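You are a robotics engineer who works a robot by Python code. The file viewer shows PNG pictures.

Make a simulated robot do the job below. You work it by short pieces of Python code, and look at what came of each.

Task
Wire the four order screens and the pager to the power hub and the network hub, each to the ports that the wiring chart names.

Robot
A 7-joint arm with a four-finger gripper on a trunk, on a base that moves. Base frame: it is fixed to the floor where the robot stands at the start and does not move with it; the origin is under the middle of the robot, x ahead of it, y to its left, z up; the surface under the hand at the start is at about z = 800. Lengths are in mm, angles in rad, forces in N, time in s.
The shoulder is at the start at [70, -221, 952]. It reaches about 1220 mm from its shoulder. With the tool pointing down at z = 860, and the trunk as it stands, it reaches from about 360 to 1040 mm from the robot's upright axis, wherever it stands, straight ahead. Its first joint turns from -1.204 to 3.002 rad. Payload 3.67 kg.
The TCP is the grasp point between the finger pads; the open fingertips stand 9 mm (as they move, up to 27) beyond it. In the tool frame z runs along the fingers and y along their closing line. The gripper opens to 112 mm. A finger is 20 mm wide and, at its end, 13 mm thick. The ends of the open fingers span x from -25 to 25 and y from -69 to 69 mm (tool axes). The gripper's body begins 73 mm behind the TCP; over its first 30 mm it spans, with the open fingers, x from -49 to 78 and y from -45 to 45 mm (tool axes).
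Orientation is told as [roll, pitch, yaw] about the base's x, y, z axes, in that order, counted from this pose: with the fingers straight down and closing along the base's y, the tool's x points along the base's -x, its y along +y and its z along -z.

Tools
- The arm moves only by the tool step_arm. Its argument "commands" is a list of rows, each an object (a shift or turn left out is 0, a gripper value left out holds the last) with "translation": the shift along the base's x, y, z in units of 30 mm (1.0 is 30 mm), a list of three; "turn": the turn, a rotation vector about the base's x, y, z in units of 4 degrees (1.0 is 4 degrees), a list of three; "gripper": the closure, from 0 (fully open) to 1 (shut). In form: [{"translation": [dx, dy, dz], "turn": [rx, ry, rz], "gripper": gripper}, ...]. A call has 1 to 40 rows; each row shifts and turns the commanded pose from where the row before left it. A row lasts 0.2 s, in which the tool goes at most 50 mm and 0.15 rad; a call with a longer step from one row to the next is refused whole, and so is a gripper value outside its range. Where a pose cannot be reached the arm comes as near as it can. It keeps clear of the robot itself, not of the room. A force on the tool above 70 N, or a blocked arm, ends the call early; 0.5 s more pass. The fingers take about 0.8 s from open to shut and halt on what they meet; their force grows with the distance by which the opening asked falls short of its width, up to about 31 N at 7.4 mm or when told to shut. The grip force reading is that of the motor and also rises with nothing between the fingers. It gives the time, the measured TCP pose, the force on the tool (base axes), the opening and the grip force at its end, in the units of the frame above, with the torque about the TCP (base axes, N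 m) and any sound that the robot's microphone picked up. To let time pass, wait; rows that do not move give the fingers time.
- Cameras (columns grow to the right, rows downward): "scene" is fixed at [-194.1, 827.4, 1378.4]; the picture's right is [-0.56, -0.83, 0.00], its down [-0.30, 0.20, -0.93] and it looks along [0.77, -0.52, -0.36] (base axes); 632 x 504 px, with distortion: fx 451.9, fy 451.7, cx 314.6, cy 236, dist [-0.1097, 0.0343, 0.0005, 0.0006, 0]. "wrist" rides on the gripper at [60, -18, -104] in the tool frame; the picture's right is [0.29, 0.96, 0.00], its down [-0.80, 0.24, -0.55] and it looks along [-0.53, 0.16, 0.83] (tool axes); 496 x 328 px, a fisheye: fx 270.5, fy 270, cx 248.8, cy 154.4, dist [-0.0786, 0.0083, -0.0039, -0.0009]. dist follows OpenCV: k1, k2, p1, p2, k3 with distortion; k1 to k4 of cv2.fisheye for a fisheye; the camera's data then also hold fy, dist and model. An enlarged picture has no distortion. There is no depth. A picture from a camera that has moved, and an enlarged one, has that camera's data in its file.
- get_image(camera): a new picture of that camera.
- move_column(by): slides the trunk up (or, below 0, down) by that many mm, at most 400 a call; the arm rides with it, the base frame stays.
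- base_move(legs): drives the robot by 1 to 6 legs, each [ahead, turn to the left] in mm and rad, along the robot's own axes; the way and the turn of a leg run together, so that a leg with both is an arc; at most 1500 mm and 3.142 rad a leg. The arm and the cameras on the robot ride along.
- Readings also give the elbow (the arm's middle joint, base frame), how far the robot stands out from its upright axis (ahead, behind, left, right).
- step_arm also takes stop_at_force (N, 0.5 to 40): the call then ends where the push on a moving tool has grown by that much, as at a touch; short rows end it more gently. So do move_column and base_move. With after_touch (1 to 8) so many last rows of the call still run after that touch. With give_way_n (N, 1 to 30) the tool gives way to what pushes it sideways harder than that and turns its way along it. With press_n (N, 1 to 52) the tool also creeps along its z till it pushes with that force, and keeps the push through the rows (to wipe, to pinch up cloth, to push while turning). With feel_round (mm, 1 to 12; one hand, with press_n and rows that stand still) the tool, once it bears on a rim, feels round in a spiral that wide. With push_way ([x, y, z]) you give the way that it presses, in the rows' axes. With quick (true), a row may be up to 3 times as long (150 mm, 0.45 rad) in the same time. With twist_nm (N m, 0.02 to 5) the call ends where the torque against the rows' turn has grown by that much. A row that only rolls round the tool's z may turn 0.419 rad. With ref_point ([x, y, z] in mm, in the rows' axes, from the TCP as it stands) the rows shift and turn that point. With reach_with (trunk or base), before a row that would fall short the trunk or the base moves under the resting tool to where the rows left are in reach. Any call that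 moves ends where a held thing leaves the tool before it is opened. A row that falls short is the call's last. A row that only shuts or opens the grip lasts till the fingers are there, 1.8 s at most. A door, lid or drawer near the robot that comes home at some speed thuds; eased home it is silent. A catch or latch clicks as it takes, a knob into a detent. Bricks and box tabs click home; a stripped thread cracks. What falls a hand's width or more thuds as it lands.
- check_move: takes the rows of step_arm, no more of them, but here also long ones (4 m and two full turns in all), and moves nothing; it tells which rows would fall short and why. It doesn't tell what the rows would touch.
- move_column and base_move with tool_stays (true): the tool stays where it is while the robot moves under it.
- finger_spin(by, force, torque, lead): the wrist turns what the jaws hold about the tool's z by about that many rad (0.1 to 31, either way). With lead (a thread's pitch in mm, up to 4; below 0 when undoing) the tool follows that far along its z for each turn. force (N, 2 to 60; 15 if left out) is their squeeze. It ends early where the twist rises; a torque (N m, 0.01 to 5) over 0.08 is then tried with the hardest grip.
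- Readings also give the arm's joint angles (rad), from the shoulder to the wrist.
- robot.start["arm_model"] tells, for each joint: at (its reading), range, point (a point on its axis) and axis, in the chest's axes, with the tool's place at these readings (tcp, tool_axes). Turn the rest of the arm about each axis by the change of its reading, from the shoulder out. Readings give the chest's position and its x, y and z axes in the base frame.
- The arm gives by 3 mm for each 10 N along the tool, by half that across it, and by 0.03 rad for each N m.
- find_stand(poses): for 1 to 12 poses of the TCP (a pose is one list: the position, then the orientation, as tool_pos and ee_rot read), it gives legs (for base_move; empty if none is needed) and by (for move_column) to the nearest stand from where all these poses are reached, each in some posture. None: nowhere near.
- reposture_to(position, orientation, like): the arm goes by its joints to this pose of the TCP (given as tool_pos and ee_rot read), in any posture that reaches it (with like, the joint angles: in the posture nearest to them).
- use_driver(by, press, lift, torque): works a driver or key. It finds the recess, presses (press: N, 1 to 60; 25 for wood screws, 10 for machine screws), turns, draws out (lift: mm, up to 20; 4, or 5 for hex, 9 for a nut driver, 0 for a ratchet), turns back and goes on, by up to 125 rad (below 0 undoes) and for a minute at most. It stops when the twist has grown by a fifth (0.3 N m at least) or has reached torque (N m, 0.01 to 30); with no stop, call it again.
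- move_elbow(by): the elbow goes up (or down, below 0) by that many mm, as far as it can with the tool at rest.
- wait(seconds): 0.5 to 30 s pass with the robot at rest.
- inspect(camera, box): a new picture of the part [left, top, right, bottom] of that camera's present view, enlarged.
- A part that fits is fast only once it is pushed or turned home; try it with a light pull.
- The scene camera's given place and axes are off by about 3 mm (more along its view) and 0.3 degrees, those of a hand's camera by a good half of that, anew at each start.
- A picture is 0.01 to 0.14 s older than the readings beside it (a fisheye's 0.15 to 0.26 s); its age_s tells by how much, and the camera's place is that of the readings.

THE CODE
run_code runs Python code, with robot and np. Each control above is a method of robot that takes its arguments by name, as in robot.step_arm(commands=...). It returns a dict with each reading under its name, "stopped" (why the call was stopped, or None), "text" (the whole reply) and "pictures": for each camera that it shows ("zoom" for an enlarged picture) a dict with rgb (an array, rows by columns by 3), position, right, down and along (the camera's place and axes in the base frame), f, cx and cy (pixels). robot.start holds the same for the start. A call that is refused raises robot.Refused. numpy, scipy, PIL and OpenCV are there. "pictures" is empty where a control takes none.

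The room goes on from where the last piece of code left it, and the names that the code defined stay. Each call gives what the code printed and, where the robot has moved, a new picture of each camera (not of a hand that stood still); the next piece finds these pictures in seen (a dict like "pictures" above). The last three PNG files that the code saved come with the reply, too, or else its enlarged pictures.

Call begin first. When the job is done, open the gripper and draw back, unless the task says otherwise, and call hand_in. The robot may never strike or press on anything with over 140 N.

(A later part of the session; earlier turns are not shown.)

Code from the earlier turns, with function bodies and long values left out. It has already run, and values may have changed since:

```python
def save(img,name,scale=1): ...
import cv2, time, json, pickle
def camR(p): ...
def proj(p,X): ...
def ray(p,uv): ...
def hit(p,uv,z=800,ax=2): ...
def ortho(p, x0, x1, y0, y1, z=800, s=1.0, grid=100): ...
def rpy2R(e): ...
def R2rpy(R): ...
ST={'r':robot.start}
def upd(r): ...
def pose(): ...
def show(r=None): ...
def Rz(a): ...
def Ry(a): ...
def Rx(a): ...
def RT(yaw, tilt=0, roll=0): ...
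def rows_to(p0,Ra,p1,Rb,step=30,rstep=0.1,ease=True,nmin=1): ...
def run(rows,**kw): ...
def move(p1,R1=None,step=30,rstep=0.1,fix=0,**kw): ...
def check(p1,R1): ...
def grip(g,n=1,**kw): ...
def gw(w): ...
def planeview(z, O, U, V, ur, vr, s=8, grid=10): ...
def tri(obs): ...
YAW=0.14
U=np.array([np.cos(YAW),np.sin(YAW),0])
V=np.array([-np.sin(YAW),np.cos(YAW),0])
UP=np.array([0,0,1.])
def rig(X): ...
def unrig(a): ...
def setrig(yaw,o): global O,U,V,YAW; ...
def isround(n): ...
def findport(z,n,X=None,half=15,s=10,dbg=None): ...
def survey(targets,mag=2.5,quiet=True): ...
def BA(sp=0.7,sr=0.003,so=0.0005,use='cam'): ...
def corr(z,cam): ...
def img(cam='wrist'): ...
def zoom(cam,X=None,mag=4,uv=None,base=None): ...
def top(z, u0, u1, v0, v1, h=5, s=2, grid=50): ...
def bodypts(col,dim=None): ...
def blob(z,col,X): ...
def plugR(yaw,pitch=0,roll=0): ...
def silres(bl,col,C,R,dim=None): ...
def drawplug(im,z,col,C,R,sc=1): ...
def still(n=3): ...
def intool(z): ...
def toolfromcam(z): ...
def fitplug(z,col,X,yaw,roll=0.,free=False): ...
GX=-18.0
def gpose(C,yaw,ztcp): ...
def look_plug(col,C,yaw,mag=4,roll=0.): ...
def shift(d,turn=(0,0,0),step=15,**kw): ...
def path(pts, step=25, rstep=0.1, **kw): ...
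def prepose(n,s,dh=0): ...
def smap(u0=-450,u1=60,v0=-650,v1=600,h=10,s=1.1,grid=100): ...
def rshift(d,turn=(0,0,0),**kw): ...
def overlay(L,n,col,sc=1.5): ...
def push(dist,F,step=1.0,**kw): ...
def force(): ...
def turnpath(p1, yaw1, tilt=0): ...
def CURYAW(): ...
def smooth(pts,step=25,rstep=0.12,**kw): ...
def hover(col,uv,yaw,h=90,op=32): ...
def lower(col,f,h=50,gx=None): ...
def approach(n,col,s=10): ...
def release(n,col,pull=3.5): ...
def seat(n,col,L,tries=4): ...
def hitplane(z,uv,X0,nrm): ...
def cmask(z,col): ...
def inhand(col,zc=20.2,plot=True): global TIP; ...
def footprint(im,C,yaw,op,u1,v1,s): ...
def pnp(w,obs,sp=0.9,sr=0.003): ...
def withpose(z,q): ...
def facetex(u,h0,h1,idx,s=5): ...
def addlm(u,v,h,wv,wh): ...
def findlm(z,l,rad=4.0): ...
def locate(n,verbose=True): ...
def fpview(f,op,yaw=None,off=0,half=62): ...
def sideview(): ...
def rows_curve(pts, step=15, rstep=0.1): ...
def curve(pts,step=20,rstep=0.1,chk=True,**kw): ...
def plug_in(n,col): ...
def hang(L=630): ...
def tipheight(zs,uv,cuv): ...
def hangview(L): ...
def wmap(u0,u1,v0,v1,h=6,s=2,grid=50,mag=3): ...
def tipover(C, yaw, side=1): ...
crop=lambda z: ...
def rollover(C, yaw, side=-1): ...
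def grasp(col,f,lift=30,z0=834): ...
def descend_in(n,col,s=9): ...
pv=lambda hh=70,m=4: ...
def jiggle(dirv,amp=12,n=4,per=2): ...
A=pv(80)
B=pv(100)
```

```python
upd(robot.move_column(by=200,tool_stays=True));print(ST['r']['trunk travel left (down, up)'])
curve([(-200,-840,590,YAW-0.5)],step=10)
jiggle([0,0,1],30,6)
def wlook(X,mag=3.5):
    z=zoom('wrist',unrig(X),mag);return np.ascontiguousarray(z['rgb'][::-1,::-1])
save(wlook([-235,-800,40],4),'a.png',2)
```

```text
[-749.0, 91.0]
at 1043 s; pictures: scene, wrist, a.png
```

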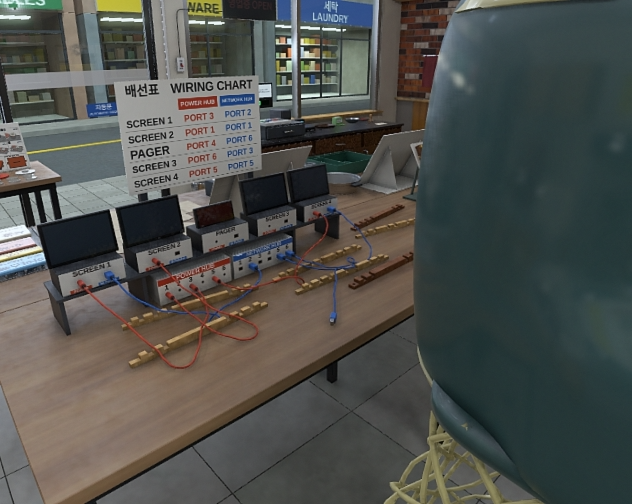

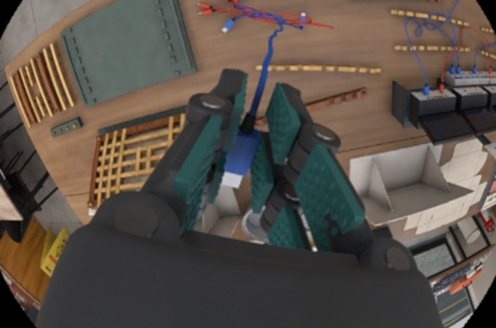

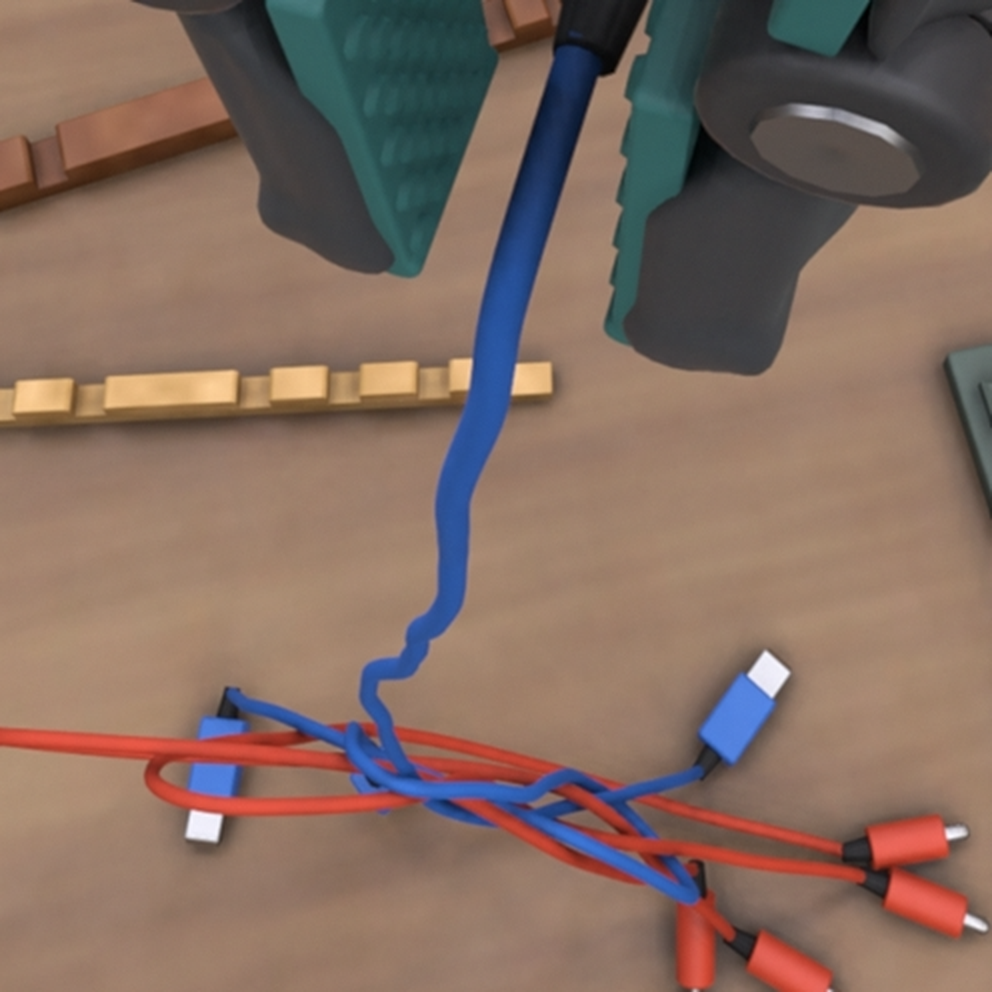

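```python
def shake(dirv,amp=40,n=4,half=2):
    d=np.array(dirv,float);d=(d[0]*U+d[1]*V+d[2]*UP)*amp/30/half
    t=lambda k:dict(translation=[float(x) for x in d*k])
    rows=[]
    for i in range(n): rows+=[t(1)]*half+[t(-1)]*half
    return run(rows)
curve([(-200,-830,620,YAW-0.5)],step=10)
shake([0,0,1],60,5,2);upd(robot.wait(seconds=1));A=wlook([-235,-800,40],4.5)
curve([(-200,-820,680,YAW-0.5)],step=10);upd(robot.wait(seconds=1))
save(np.hstack([A,wlook([-235,-800,40],4.5)]),'a.png',1.5)
```

```text
at 1057 s; pictures: scene, wrist, a.png
```

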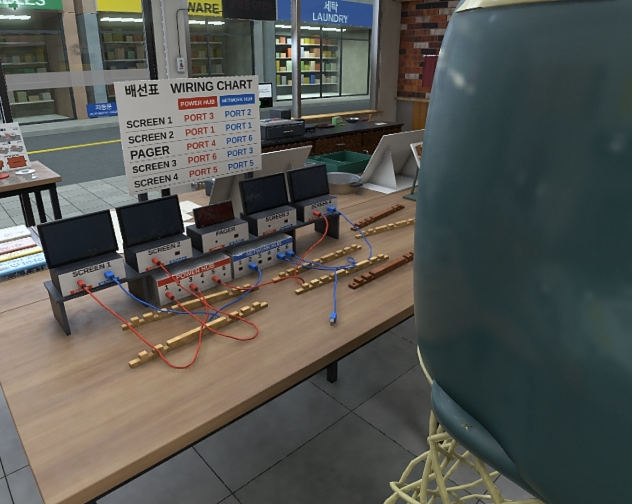

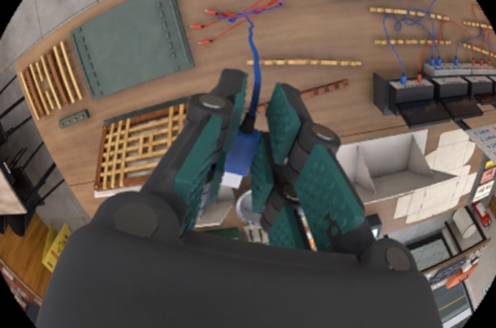

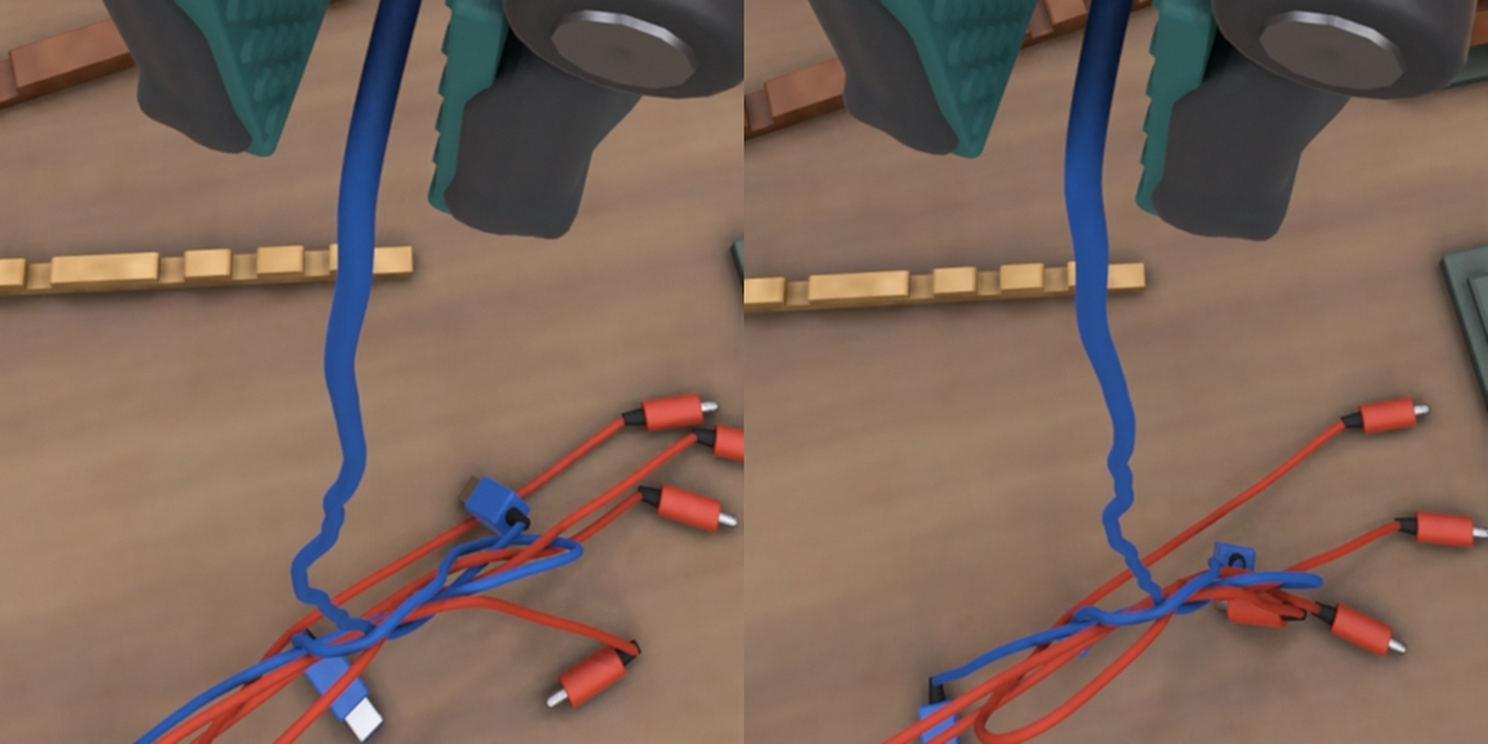

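```python
p,R=pose();y0=CURYAW()
print(check(p,RT(y0,-0.2)))
upd(robot.move_column(by=80,tool_stays=True))
move(p,RT(y0,-0.2),rstep=0.05);upd(robot.wait(seconds=1));show()
save(wlook([-250,-790,60],4.5),'a.png',2)
```

```text
every row is in reach
t 1063.3 p [800.6, -448.3, 1480.3] rpy [0.001, 0.196, -0.342] F [-0.4, -0.2, -1.7] T [-0.01, -0.01, 0.01] w 15.9 ff 30.7 stop None
at 1064 s; pictures: scene, wrist, a.png
```

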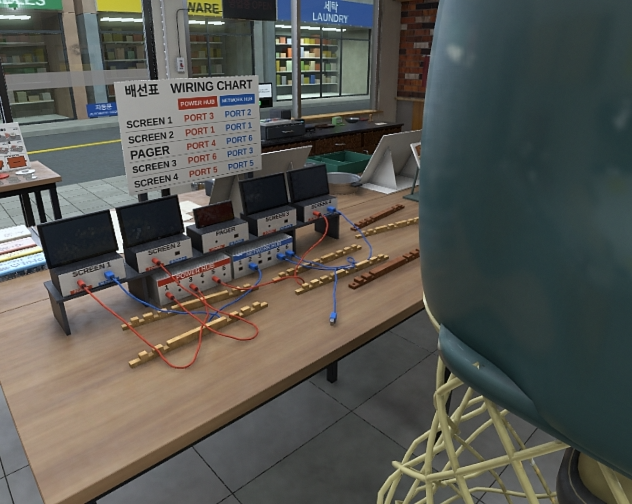

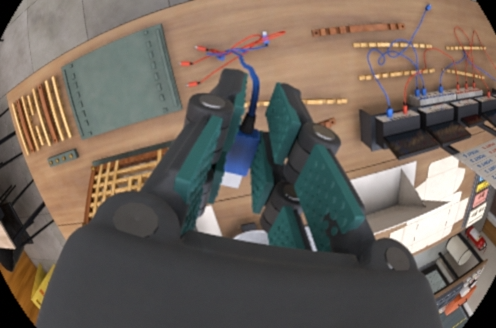

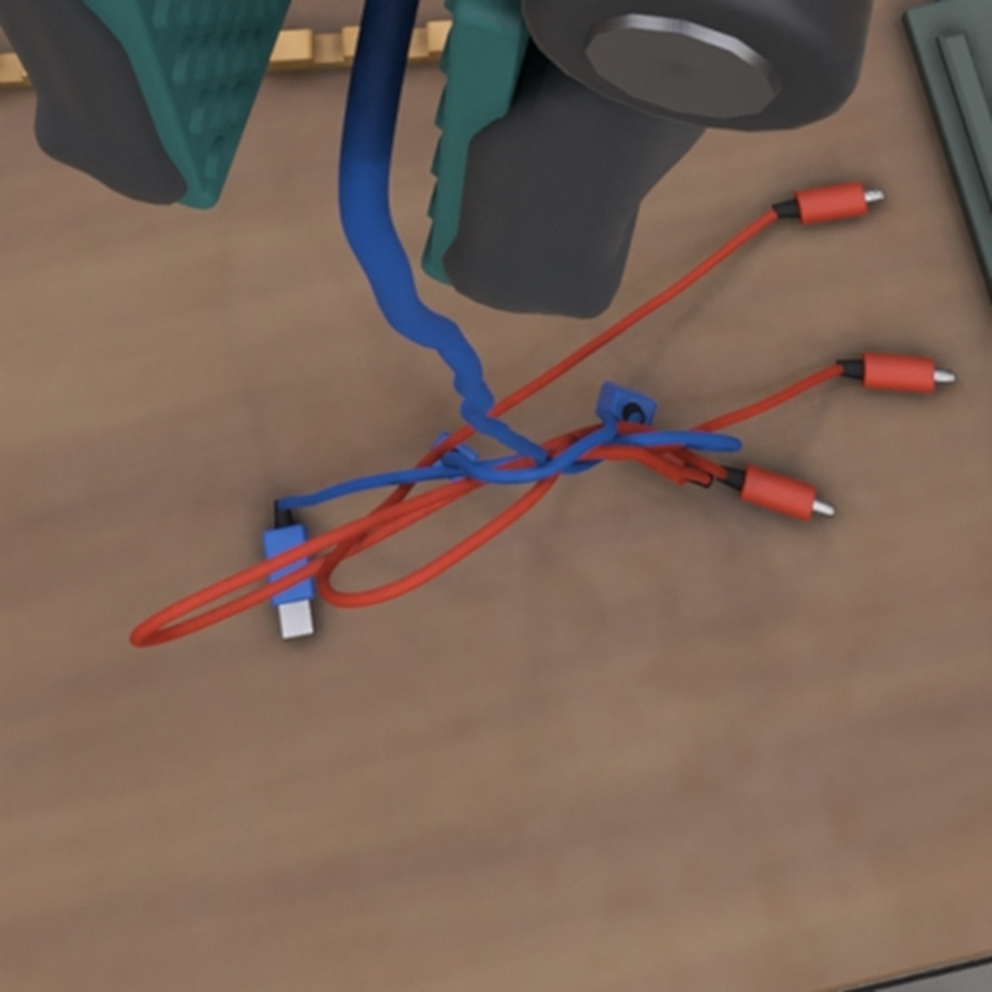

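```python
upd(robot.step_arm(commands=[dict(translation=[0,0,0])]))
shake([0,0,1],80,6,2);upd(robot.wait(seconds=1));A=wlook([-250,-790,60],4.5)
shake([0,0,1],80,6,2);upd(robot.wait(seconds=1));show()
save(np.hstack([A,wlook([-250,-790,60],4.5)]),'a.png',1.5)
```

```text
t 1077.6 p [798.6, -451.7, 1482.4] rpy [0.0, 0.197, -0.341] F [1.0, 0.9, -0.9] T [-0.01, 0.02, -0.01] w 15.9 ff 30.9 stop None
at 1078 s; pictures: scene, wrist, a.png
```

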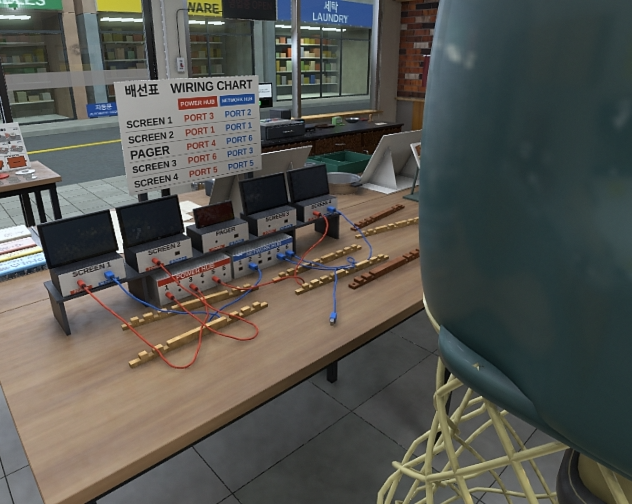

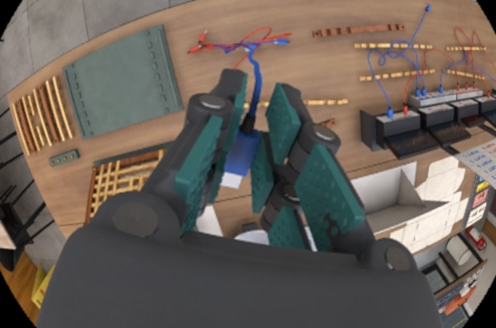

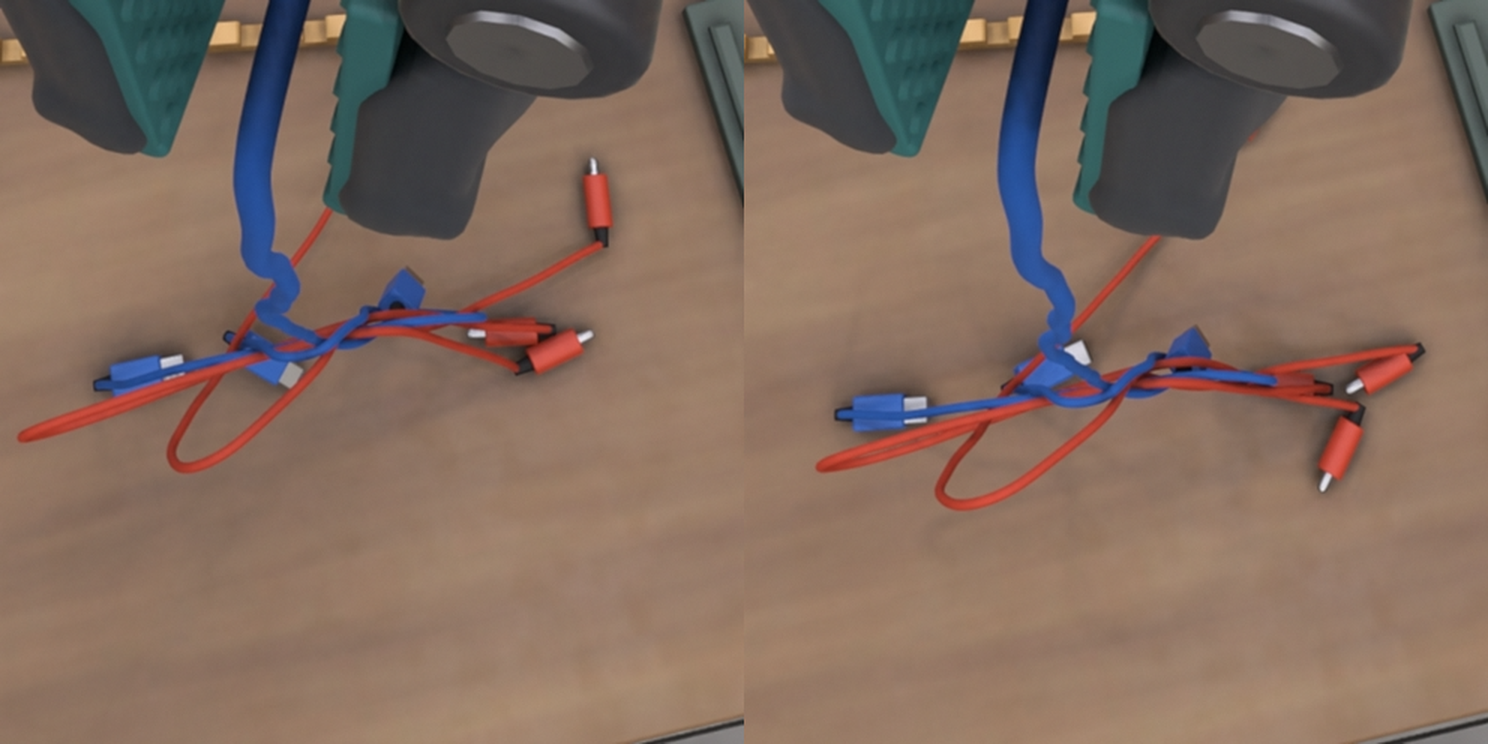

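```python
move(pose()[0],RT(CURYAW()),rstep=0.06)
curve([(-200,-820,540,YAW-0.4),(-130,-800,440,YAW),(-100,-730,330,YAW+0.6)],step=12)
upd(robot.move_column(by=-300,tool_stays=True))
curve([(-115,-600,180,YAW+1.4),(-150,-510,60,YAW+1.8),(-150,-505,36,YAW+1.8)],step=14)
r=upd(robot.step_arm(commands=[dict(translation=[0,0,-0.8/30])]*14,stop_at_force=2.5));print(r['stopped'],pose()[0])
grip(gw(28));rshift([0,0,90])
curve([(-300,-760,230,YAW-0.1)],step=30);grip(0)
save(wmap(-430,-60,-1020,-480,s=2.4,mag=3.5),'a.png')
```

```text
stopped in row 11: the force on the tool changed by as much as was asked; the commanded pose now lies on the row's line, as far along as the tool got [ 805.5 -132.4  827.6]
at 1112 s; pictures: scene, wrist, a.png
```

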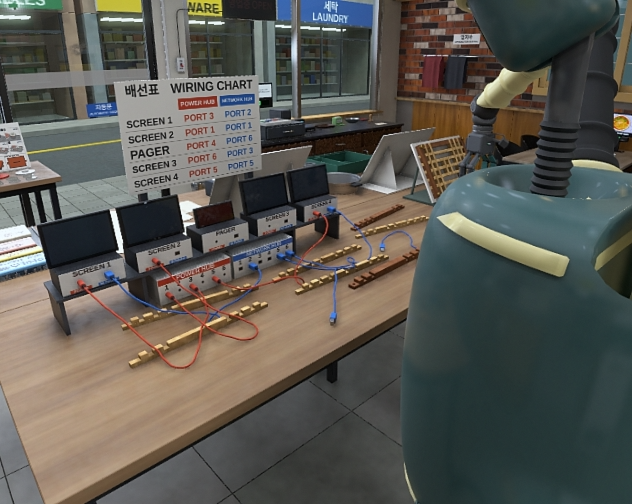

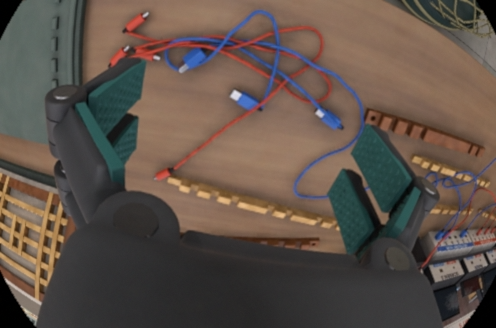

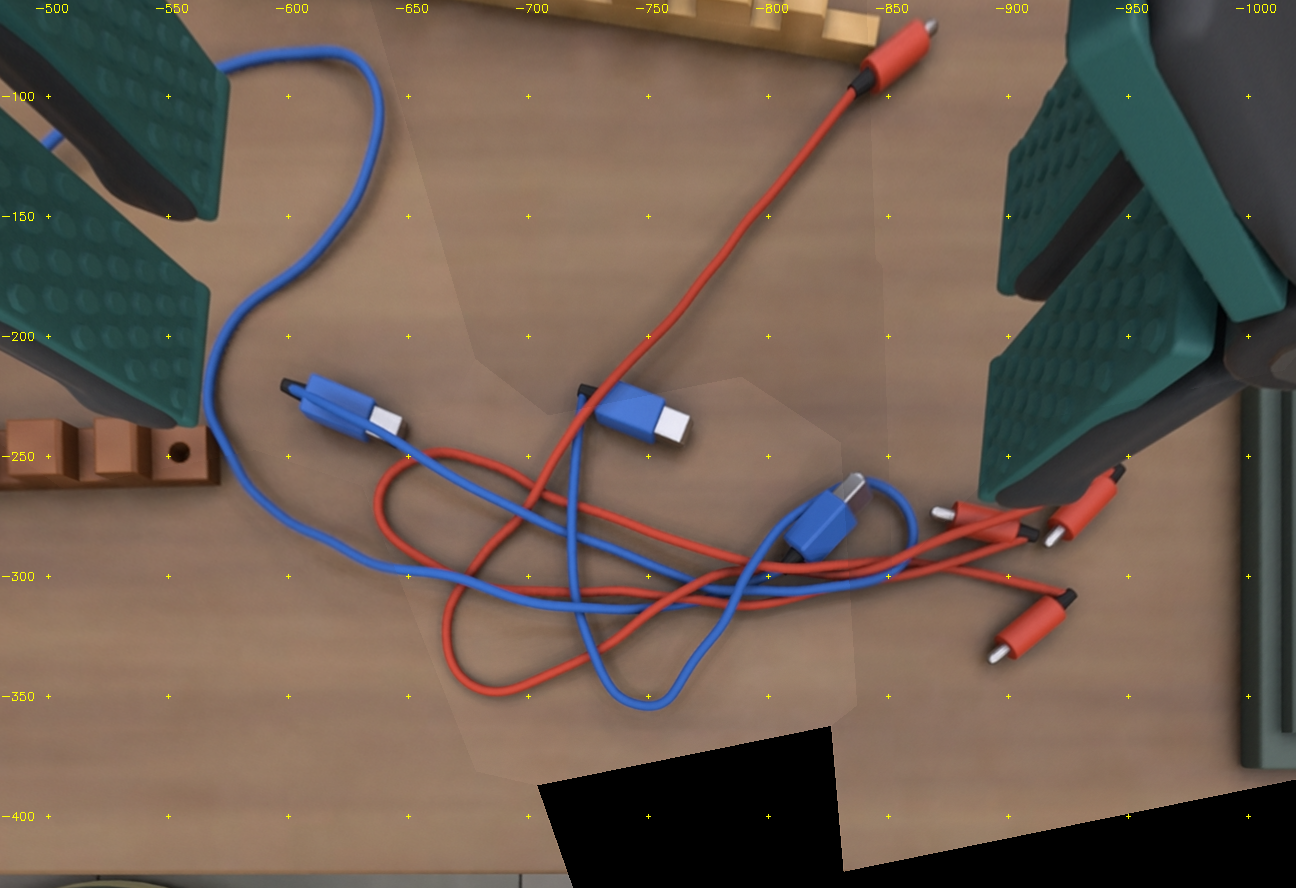

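```python
upd(robot.move_column(by=-130,tool_stays=True))
curve([(-330,-790,130,YAW)],step=25)
w=img();zs=[zoom('wrist',unrig([u,v,8]),4,base=w) for u,v in [(-295,-700),(-295,-780),(-290,-860)]]
br=lambda im,k=1.25:np.clip(im.astype(float)*k,0,255).astype(np.uint8)
A=br(top(zs,-365,-235,-930,-650,8,5,50))
curve([(-370,-790,80,YAW)],step=25);move(unrig([-370,-790,70]),RT(YAW,0.45))
w=img();zs=[zoom('wrist',unrig([u,v,8]),4,base=w) for u,v in [(-295,-740),(-295,-800),(-290,-850)]]
B=br(top(zs,-345,-225,-930,-650,8,5,50))
save(np.vstack([A,B]),'a.png')
```

```text
at 1122 s; pictures: scene, wrist, a.png
```

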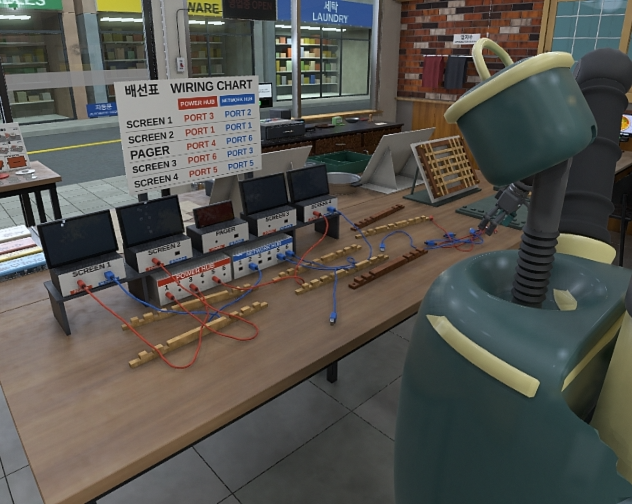

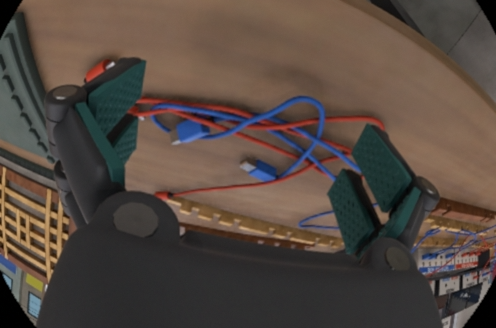

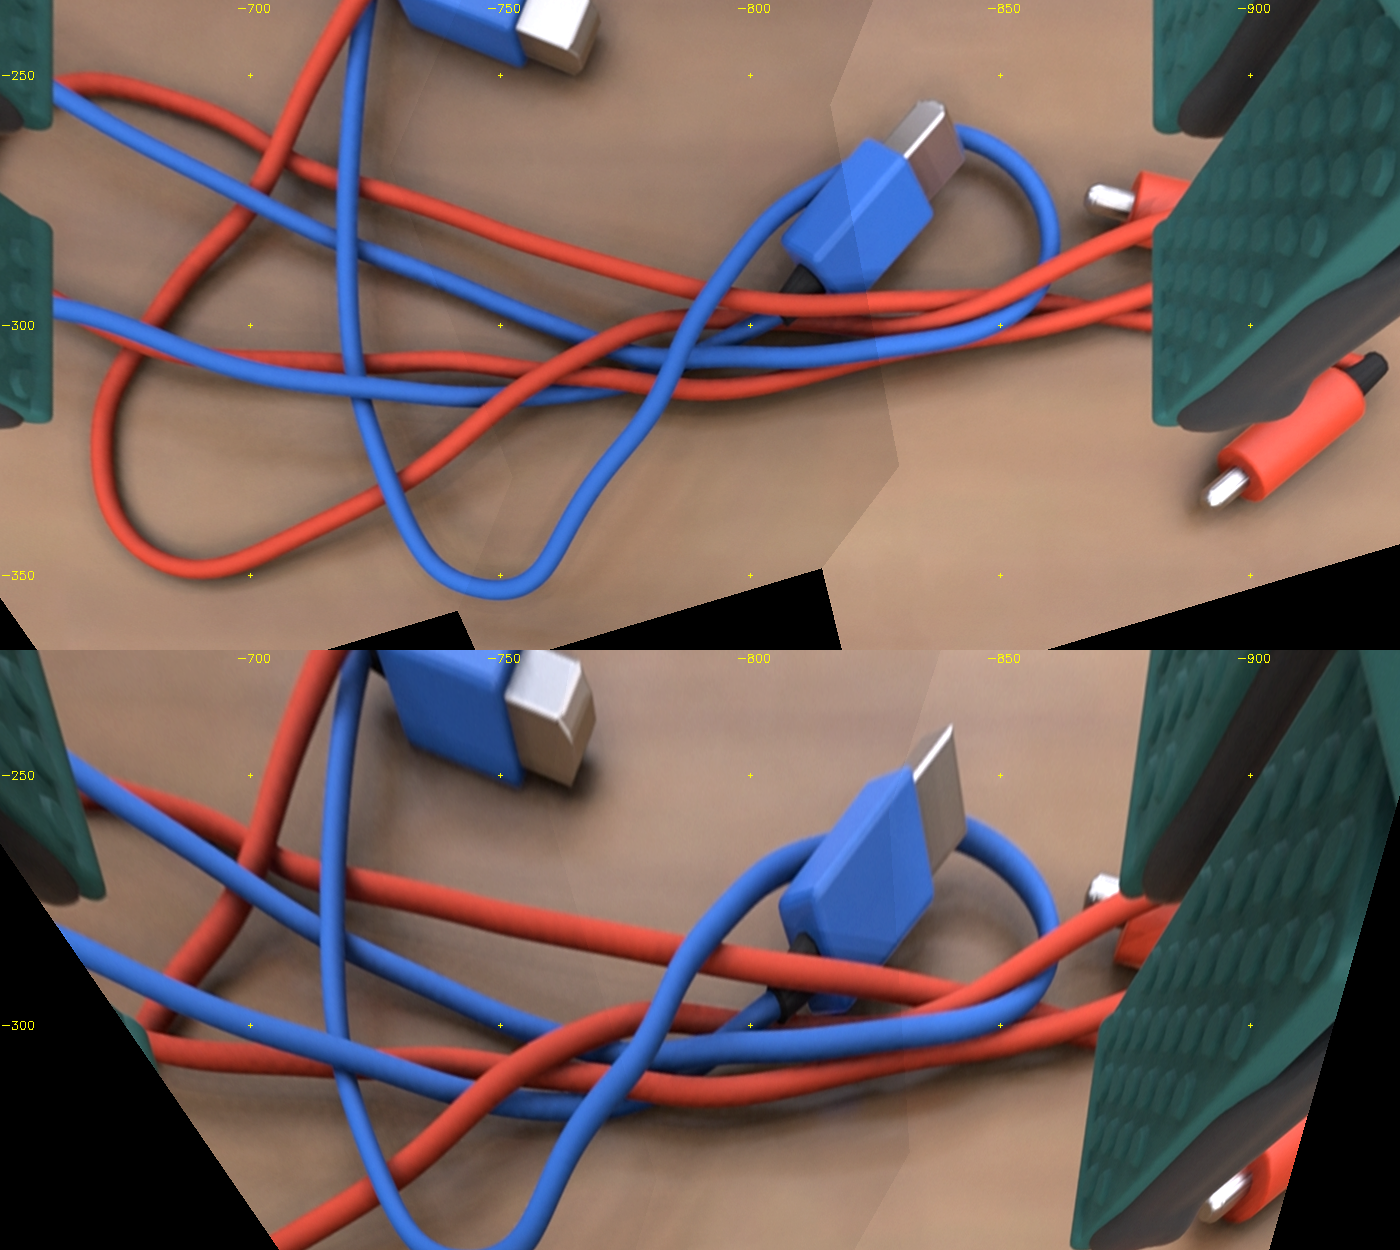

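```python
def tfoot(T,yaw,op,hh,half=62,mag=3,s=4):
    z=zoom('wrist',unrig([T[0],T[1],hh]),mag)
    im=top(z,T[0]-half,T[0]+half,T[1]-half,T[1]+half,hh,s,20)
    C=unrig([T[0],T[1],0])-GX*np.array([np.cos(yaw),np.sin(yaw),0])
    pt,Rt=toolfromcam(z);print('tool by camera',rig(pt),'by reading',rig(pose()[0]))
    return footprint(br(im),C,yaw,op,T[0]+half,T[1]+half,s)
yw=YAW-0.58
move(unrig([-370,-780,110]),RT(YAW-0.3));curve([(-359,-754.3,85,yw)],step=15);grip(gw(70))
save(tfoot((-359,-754.3),yw,16,16,s=6),'a.png')
```

```text
tool by camera [-359.56 -752.22   83.86] by reading [-360.32 -753.33   84.4 ]
at 1127 s; pictures: scene, wrist, a.png
```

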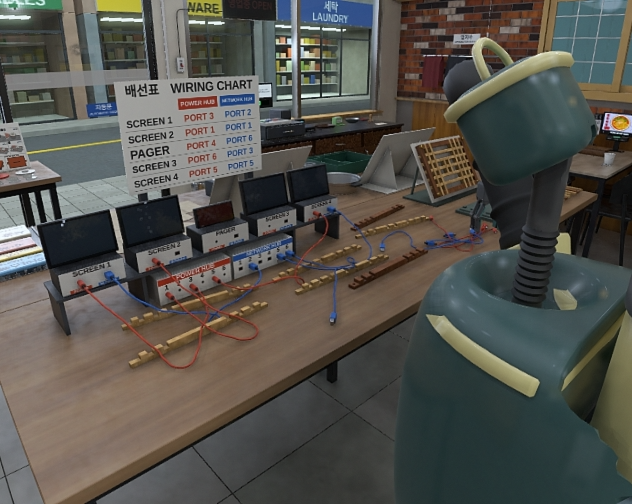

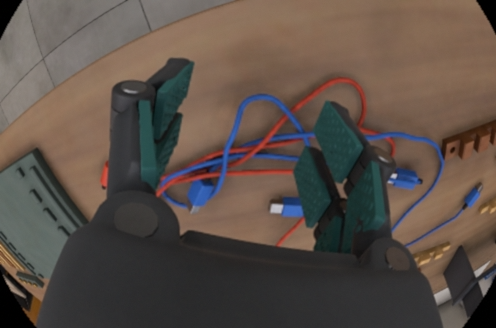

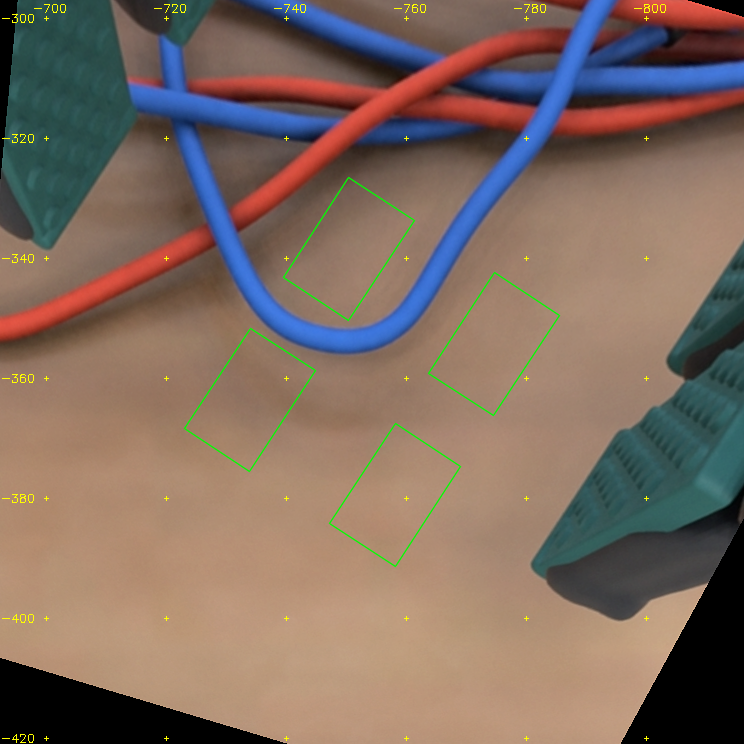

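```python
grip(gw(15));rshift([2.1,-3.1,-35],step=10)
r=rshift([0,0,-17],step=2,stop_at_force=3);grip(1);show()
c=rig(pose()[0])
curve([(-335,-760,100,yw),(-305,-770,150,yw)],step=8);A=pv(50,5)
curve([(-290,-780,230,yw)],step=8);save(np.hstack([A,pv(70,5)]),'b.png')
```

```text
t 1133.4 p [638.8, -413.9, 832.9] rpy [-0.001, -0.001, -0.428] F [0.4, -0.2, 0.8] T [0.0, 0.01, 0.03] w 2.1 ff 31.1 stop None
at 1142 s; pictures: scene, wrist, b.png
```

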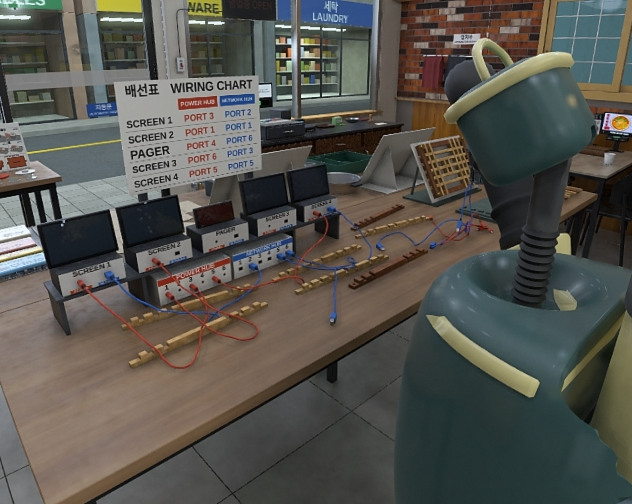

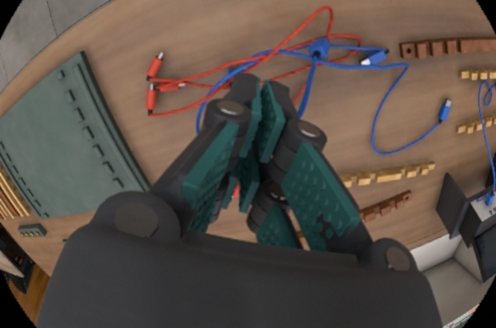

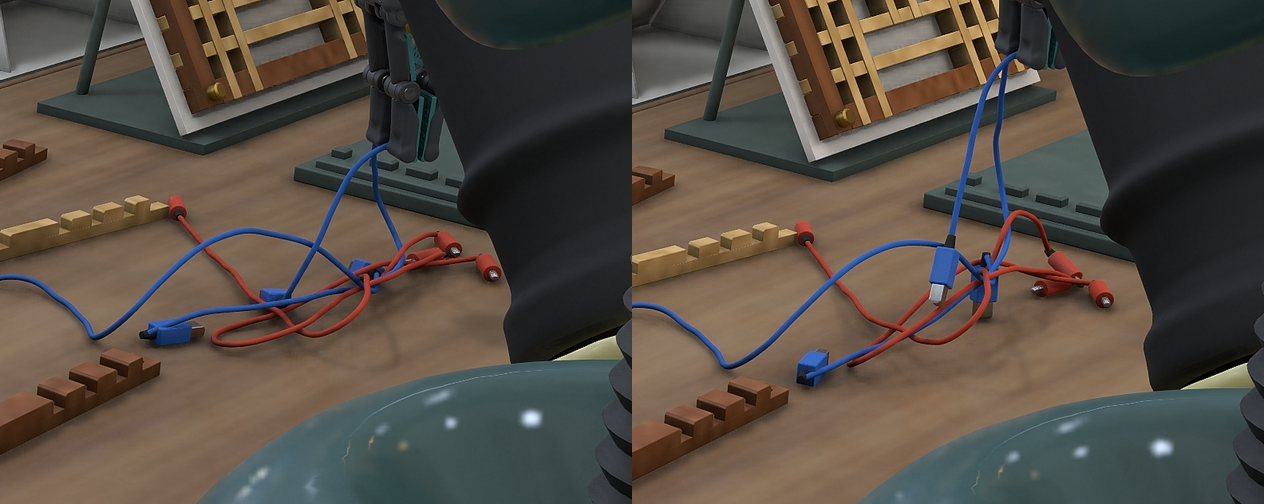

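```python
curve([(-270,-780,280,yw)],step=8);A=pv(80,6)
curve([(-255,-770,340,yw)],step=8);save(np.hstack([A,pv(100,6)]),'b.png')
```

```text
at 1148 s; pictures: scene, wrist, b.png
```

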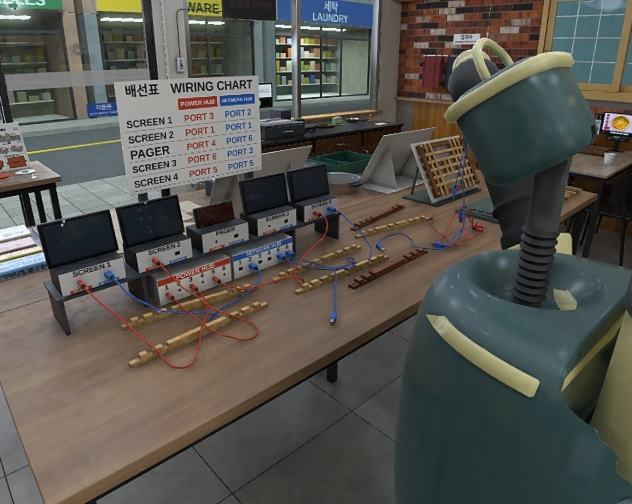

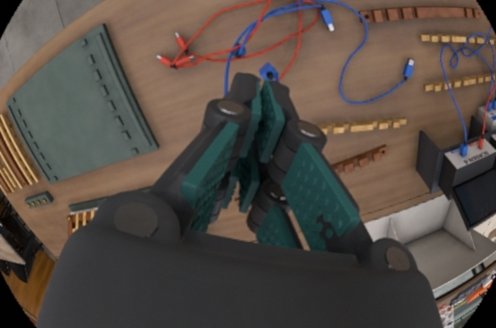

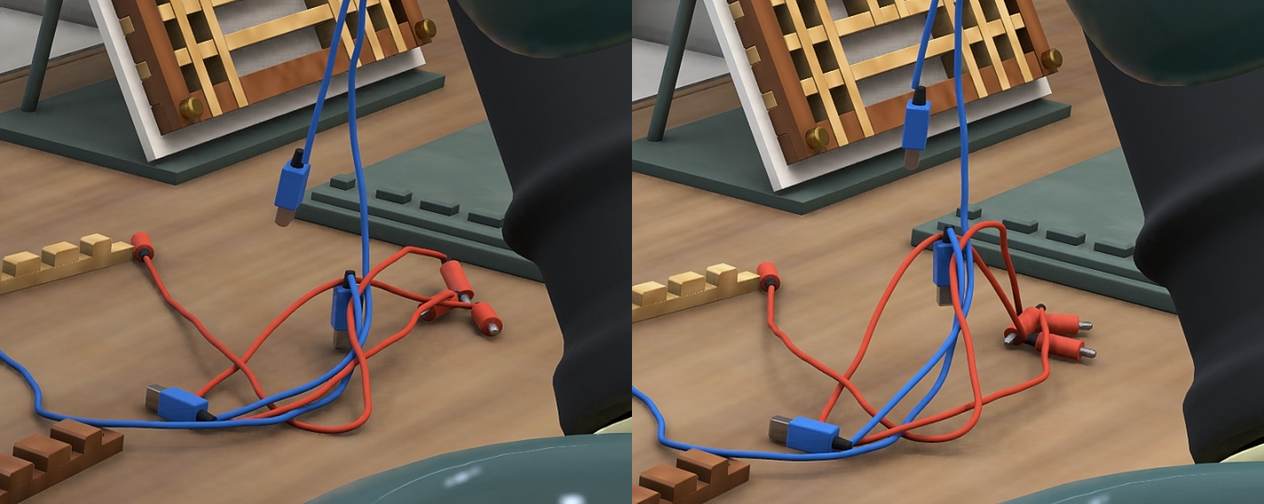

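```python
zs=zoom('scene',unrig([-265,-790,85]),10);zw=zoom('wrist',unrig([-275,-800,90]),5)
save(np.hstack([cv2.resize(zs['rgb'][:,100:532],None,fx=1.476,fy=1.476,interpolation=cv2.INTER_CUBIC)[:744],cv2.resize(br(zw['rgb'][::-1,::-1]),None,fx=1.5,fy=1.5,interpolation=cv2.INTER_CUBIC)]),'a.png')
```

```text
at 1151 s; pictures: a.png
```

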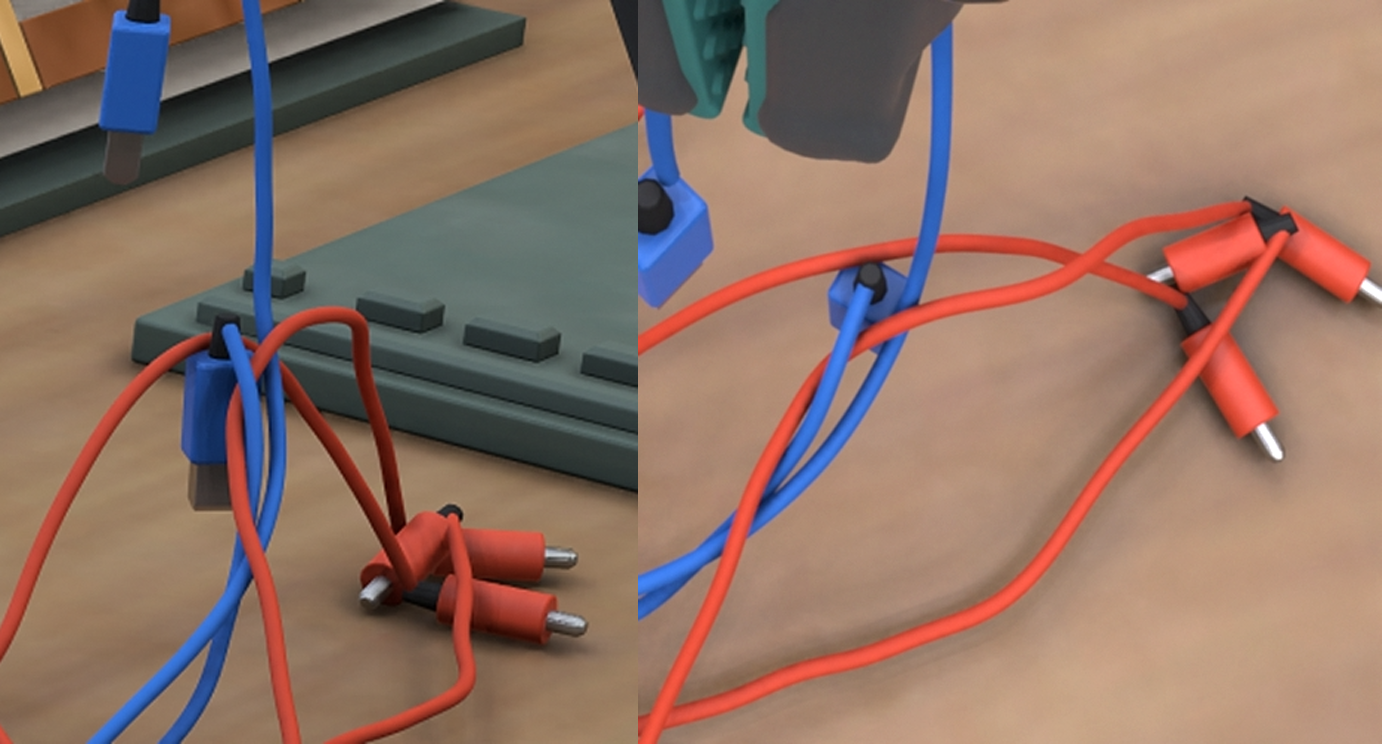

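```python
curve([(-310,-720,350,yw)],step=8);A=pv(90,6)
shake([0,0,1],40,5,2);upd(robot.wait(seconds=0.5));save(np.hstack([A,pv(90,6)]),'b.png');show()
```

```text
t 1161.5 p [678.9, -367.8, 1150.9] rpy [-0.003, -0.003, -0.432] F [-0.1, -0.2, -0.3] T [-0.03, 0.02, 0.01] w 2.1 ff 30.9 stop None
at 1162 s; pictures: scene, wrist, b.png
```

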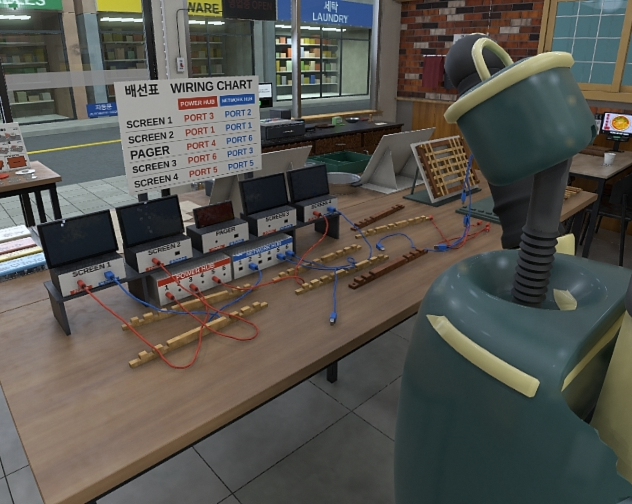

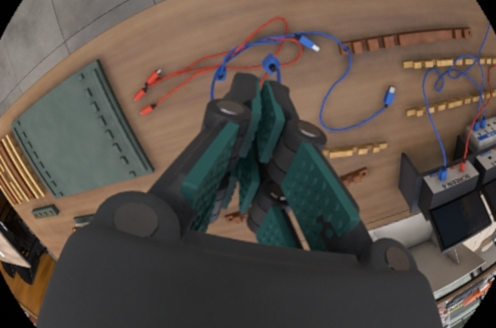

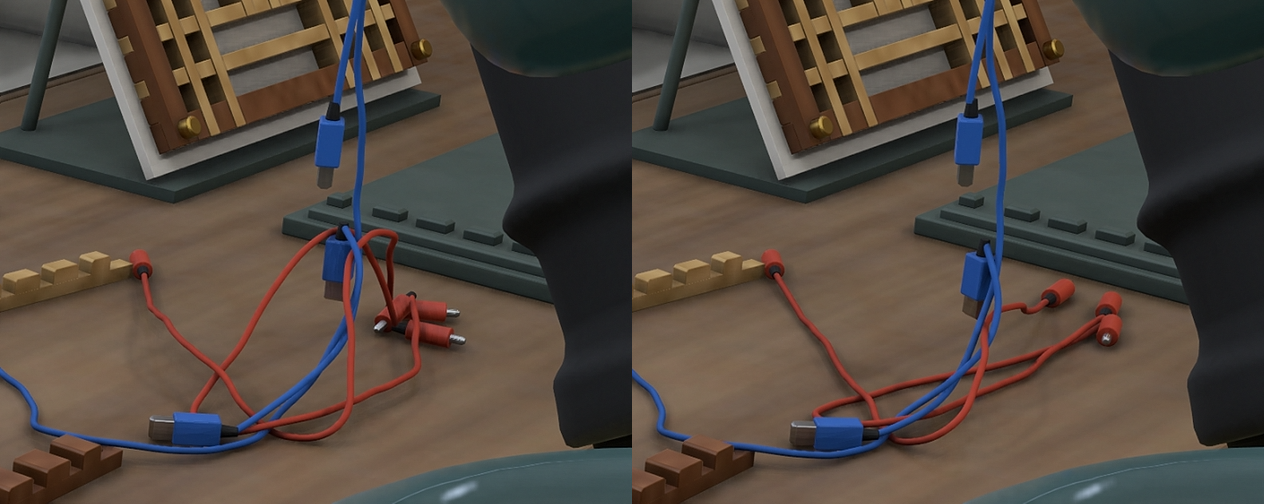

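```python
curve([(-300,-700,370,yw)],step=8)
shake([0,0,1],50,5,2);upd(robot.wait(seconds=0.5));A=pv(90,6)
zw=zoom('wrist',unrig([-300,-740,60]),3.2)
save(np.hstack([A[4:500],br(zw['rgb'][::-1,::-1])]),'b.png',1.3);show()
```

```text
t 1172.0 p [684.4, -351.7, 1167.8] rpy [-0.003, 0.001, -0.424] F [-0.2, -0.2, -0.2] T [0.01, 0.01, -0.01] w 2.1 ff 30.8 stop None
at 1172 s; pictures: scene, wrist, b.png
```

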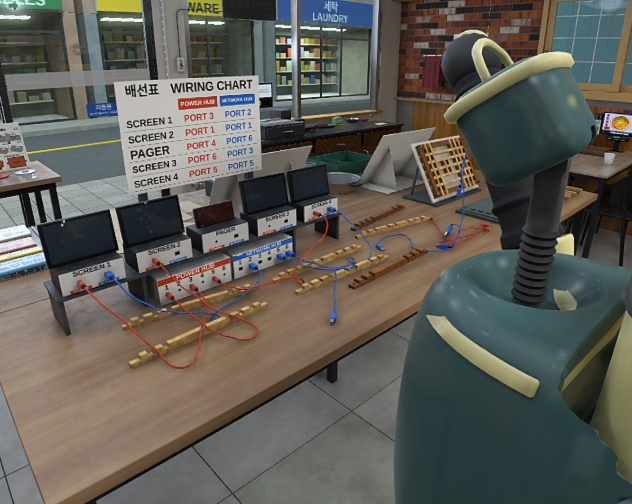

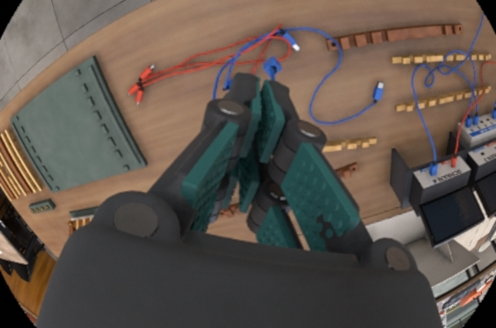

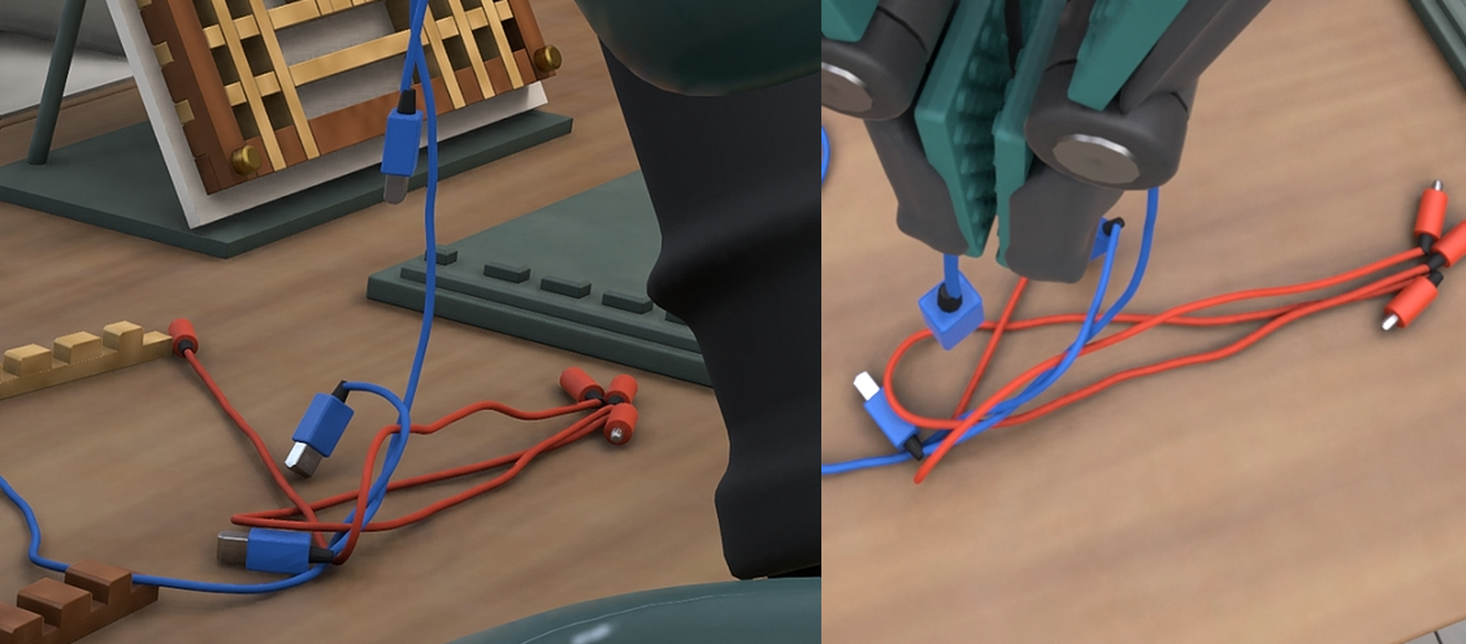

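```python
curve([(-290,-700,410,yw)],step=8)
shake([0,0,1],45,4,2);upd(robot.wait(seconds=0.5));A=pv(80,6)
curve([(-285,-700,460,yw)],step=8);upd(robot.wait(seconds=0.5))
save(np.hstack([A,pv(80,6)]),'b.png');show()
```

```text
t 1185.7 p [701.8, -345.2, 1259.6] rpy [-0.001, -0.001, -0.426] F [-1.2, -0.4, -0.4] T [-0.01, 0.02, 0.0] w 2.1 ff 30.8 stop None
at 1186 s; pictures: scene, wrist, b.png
```

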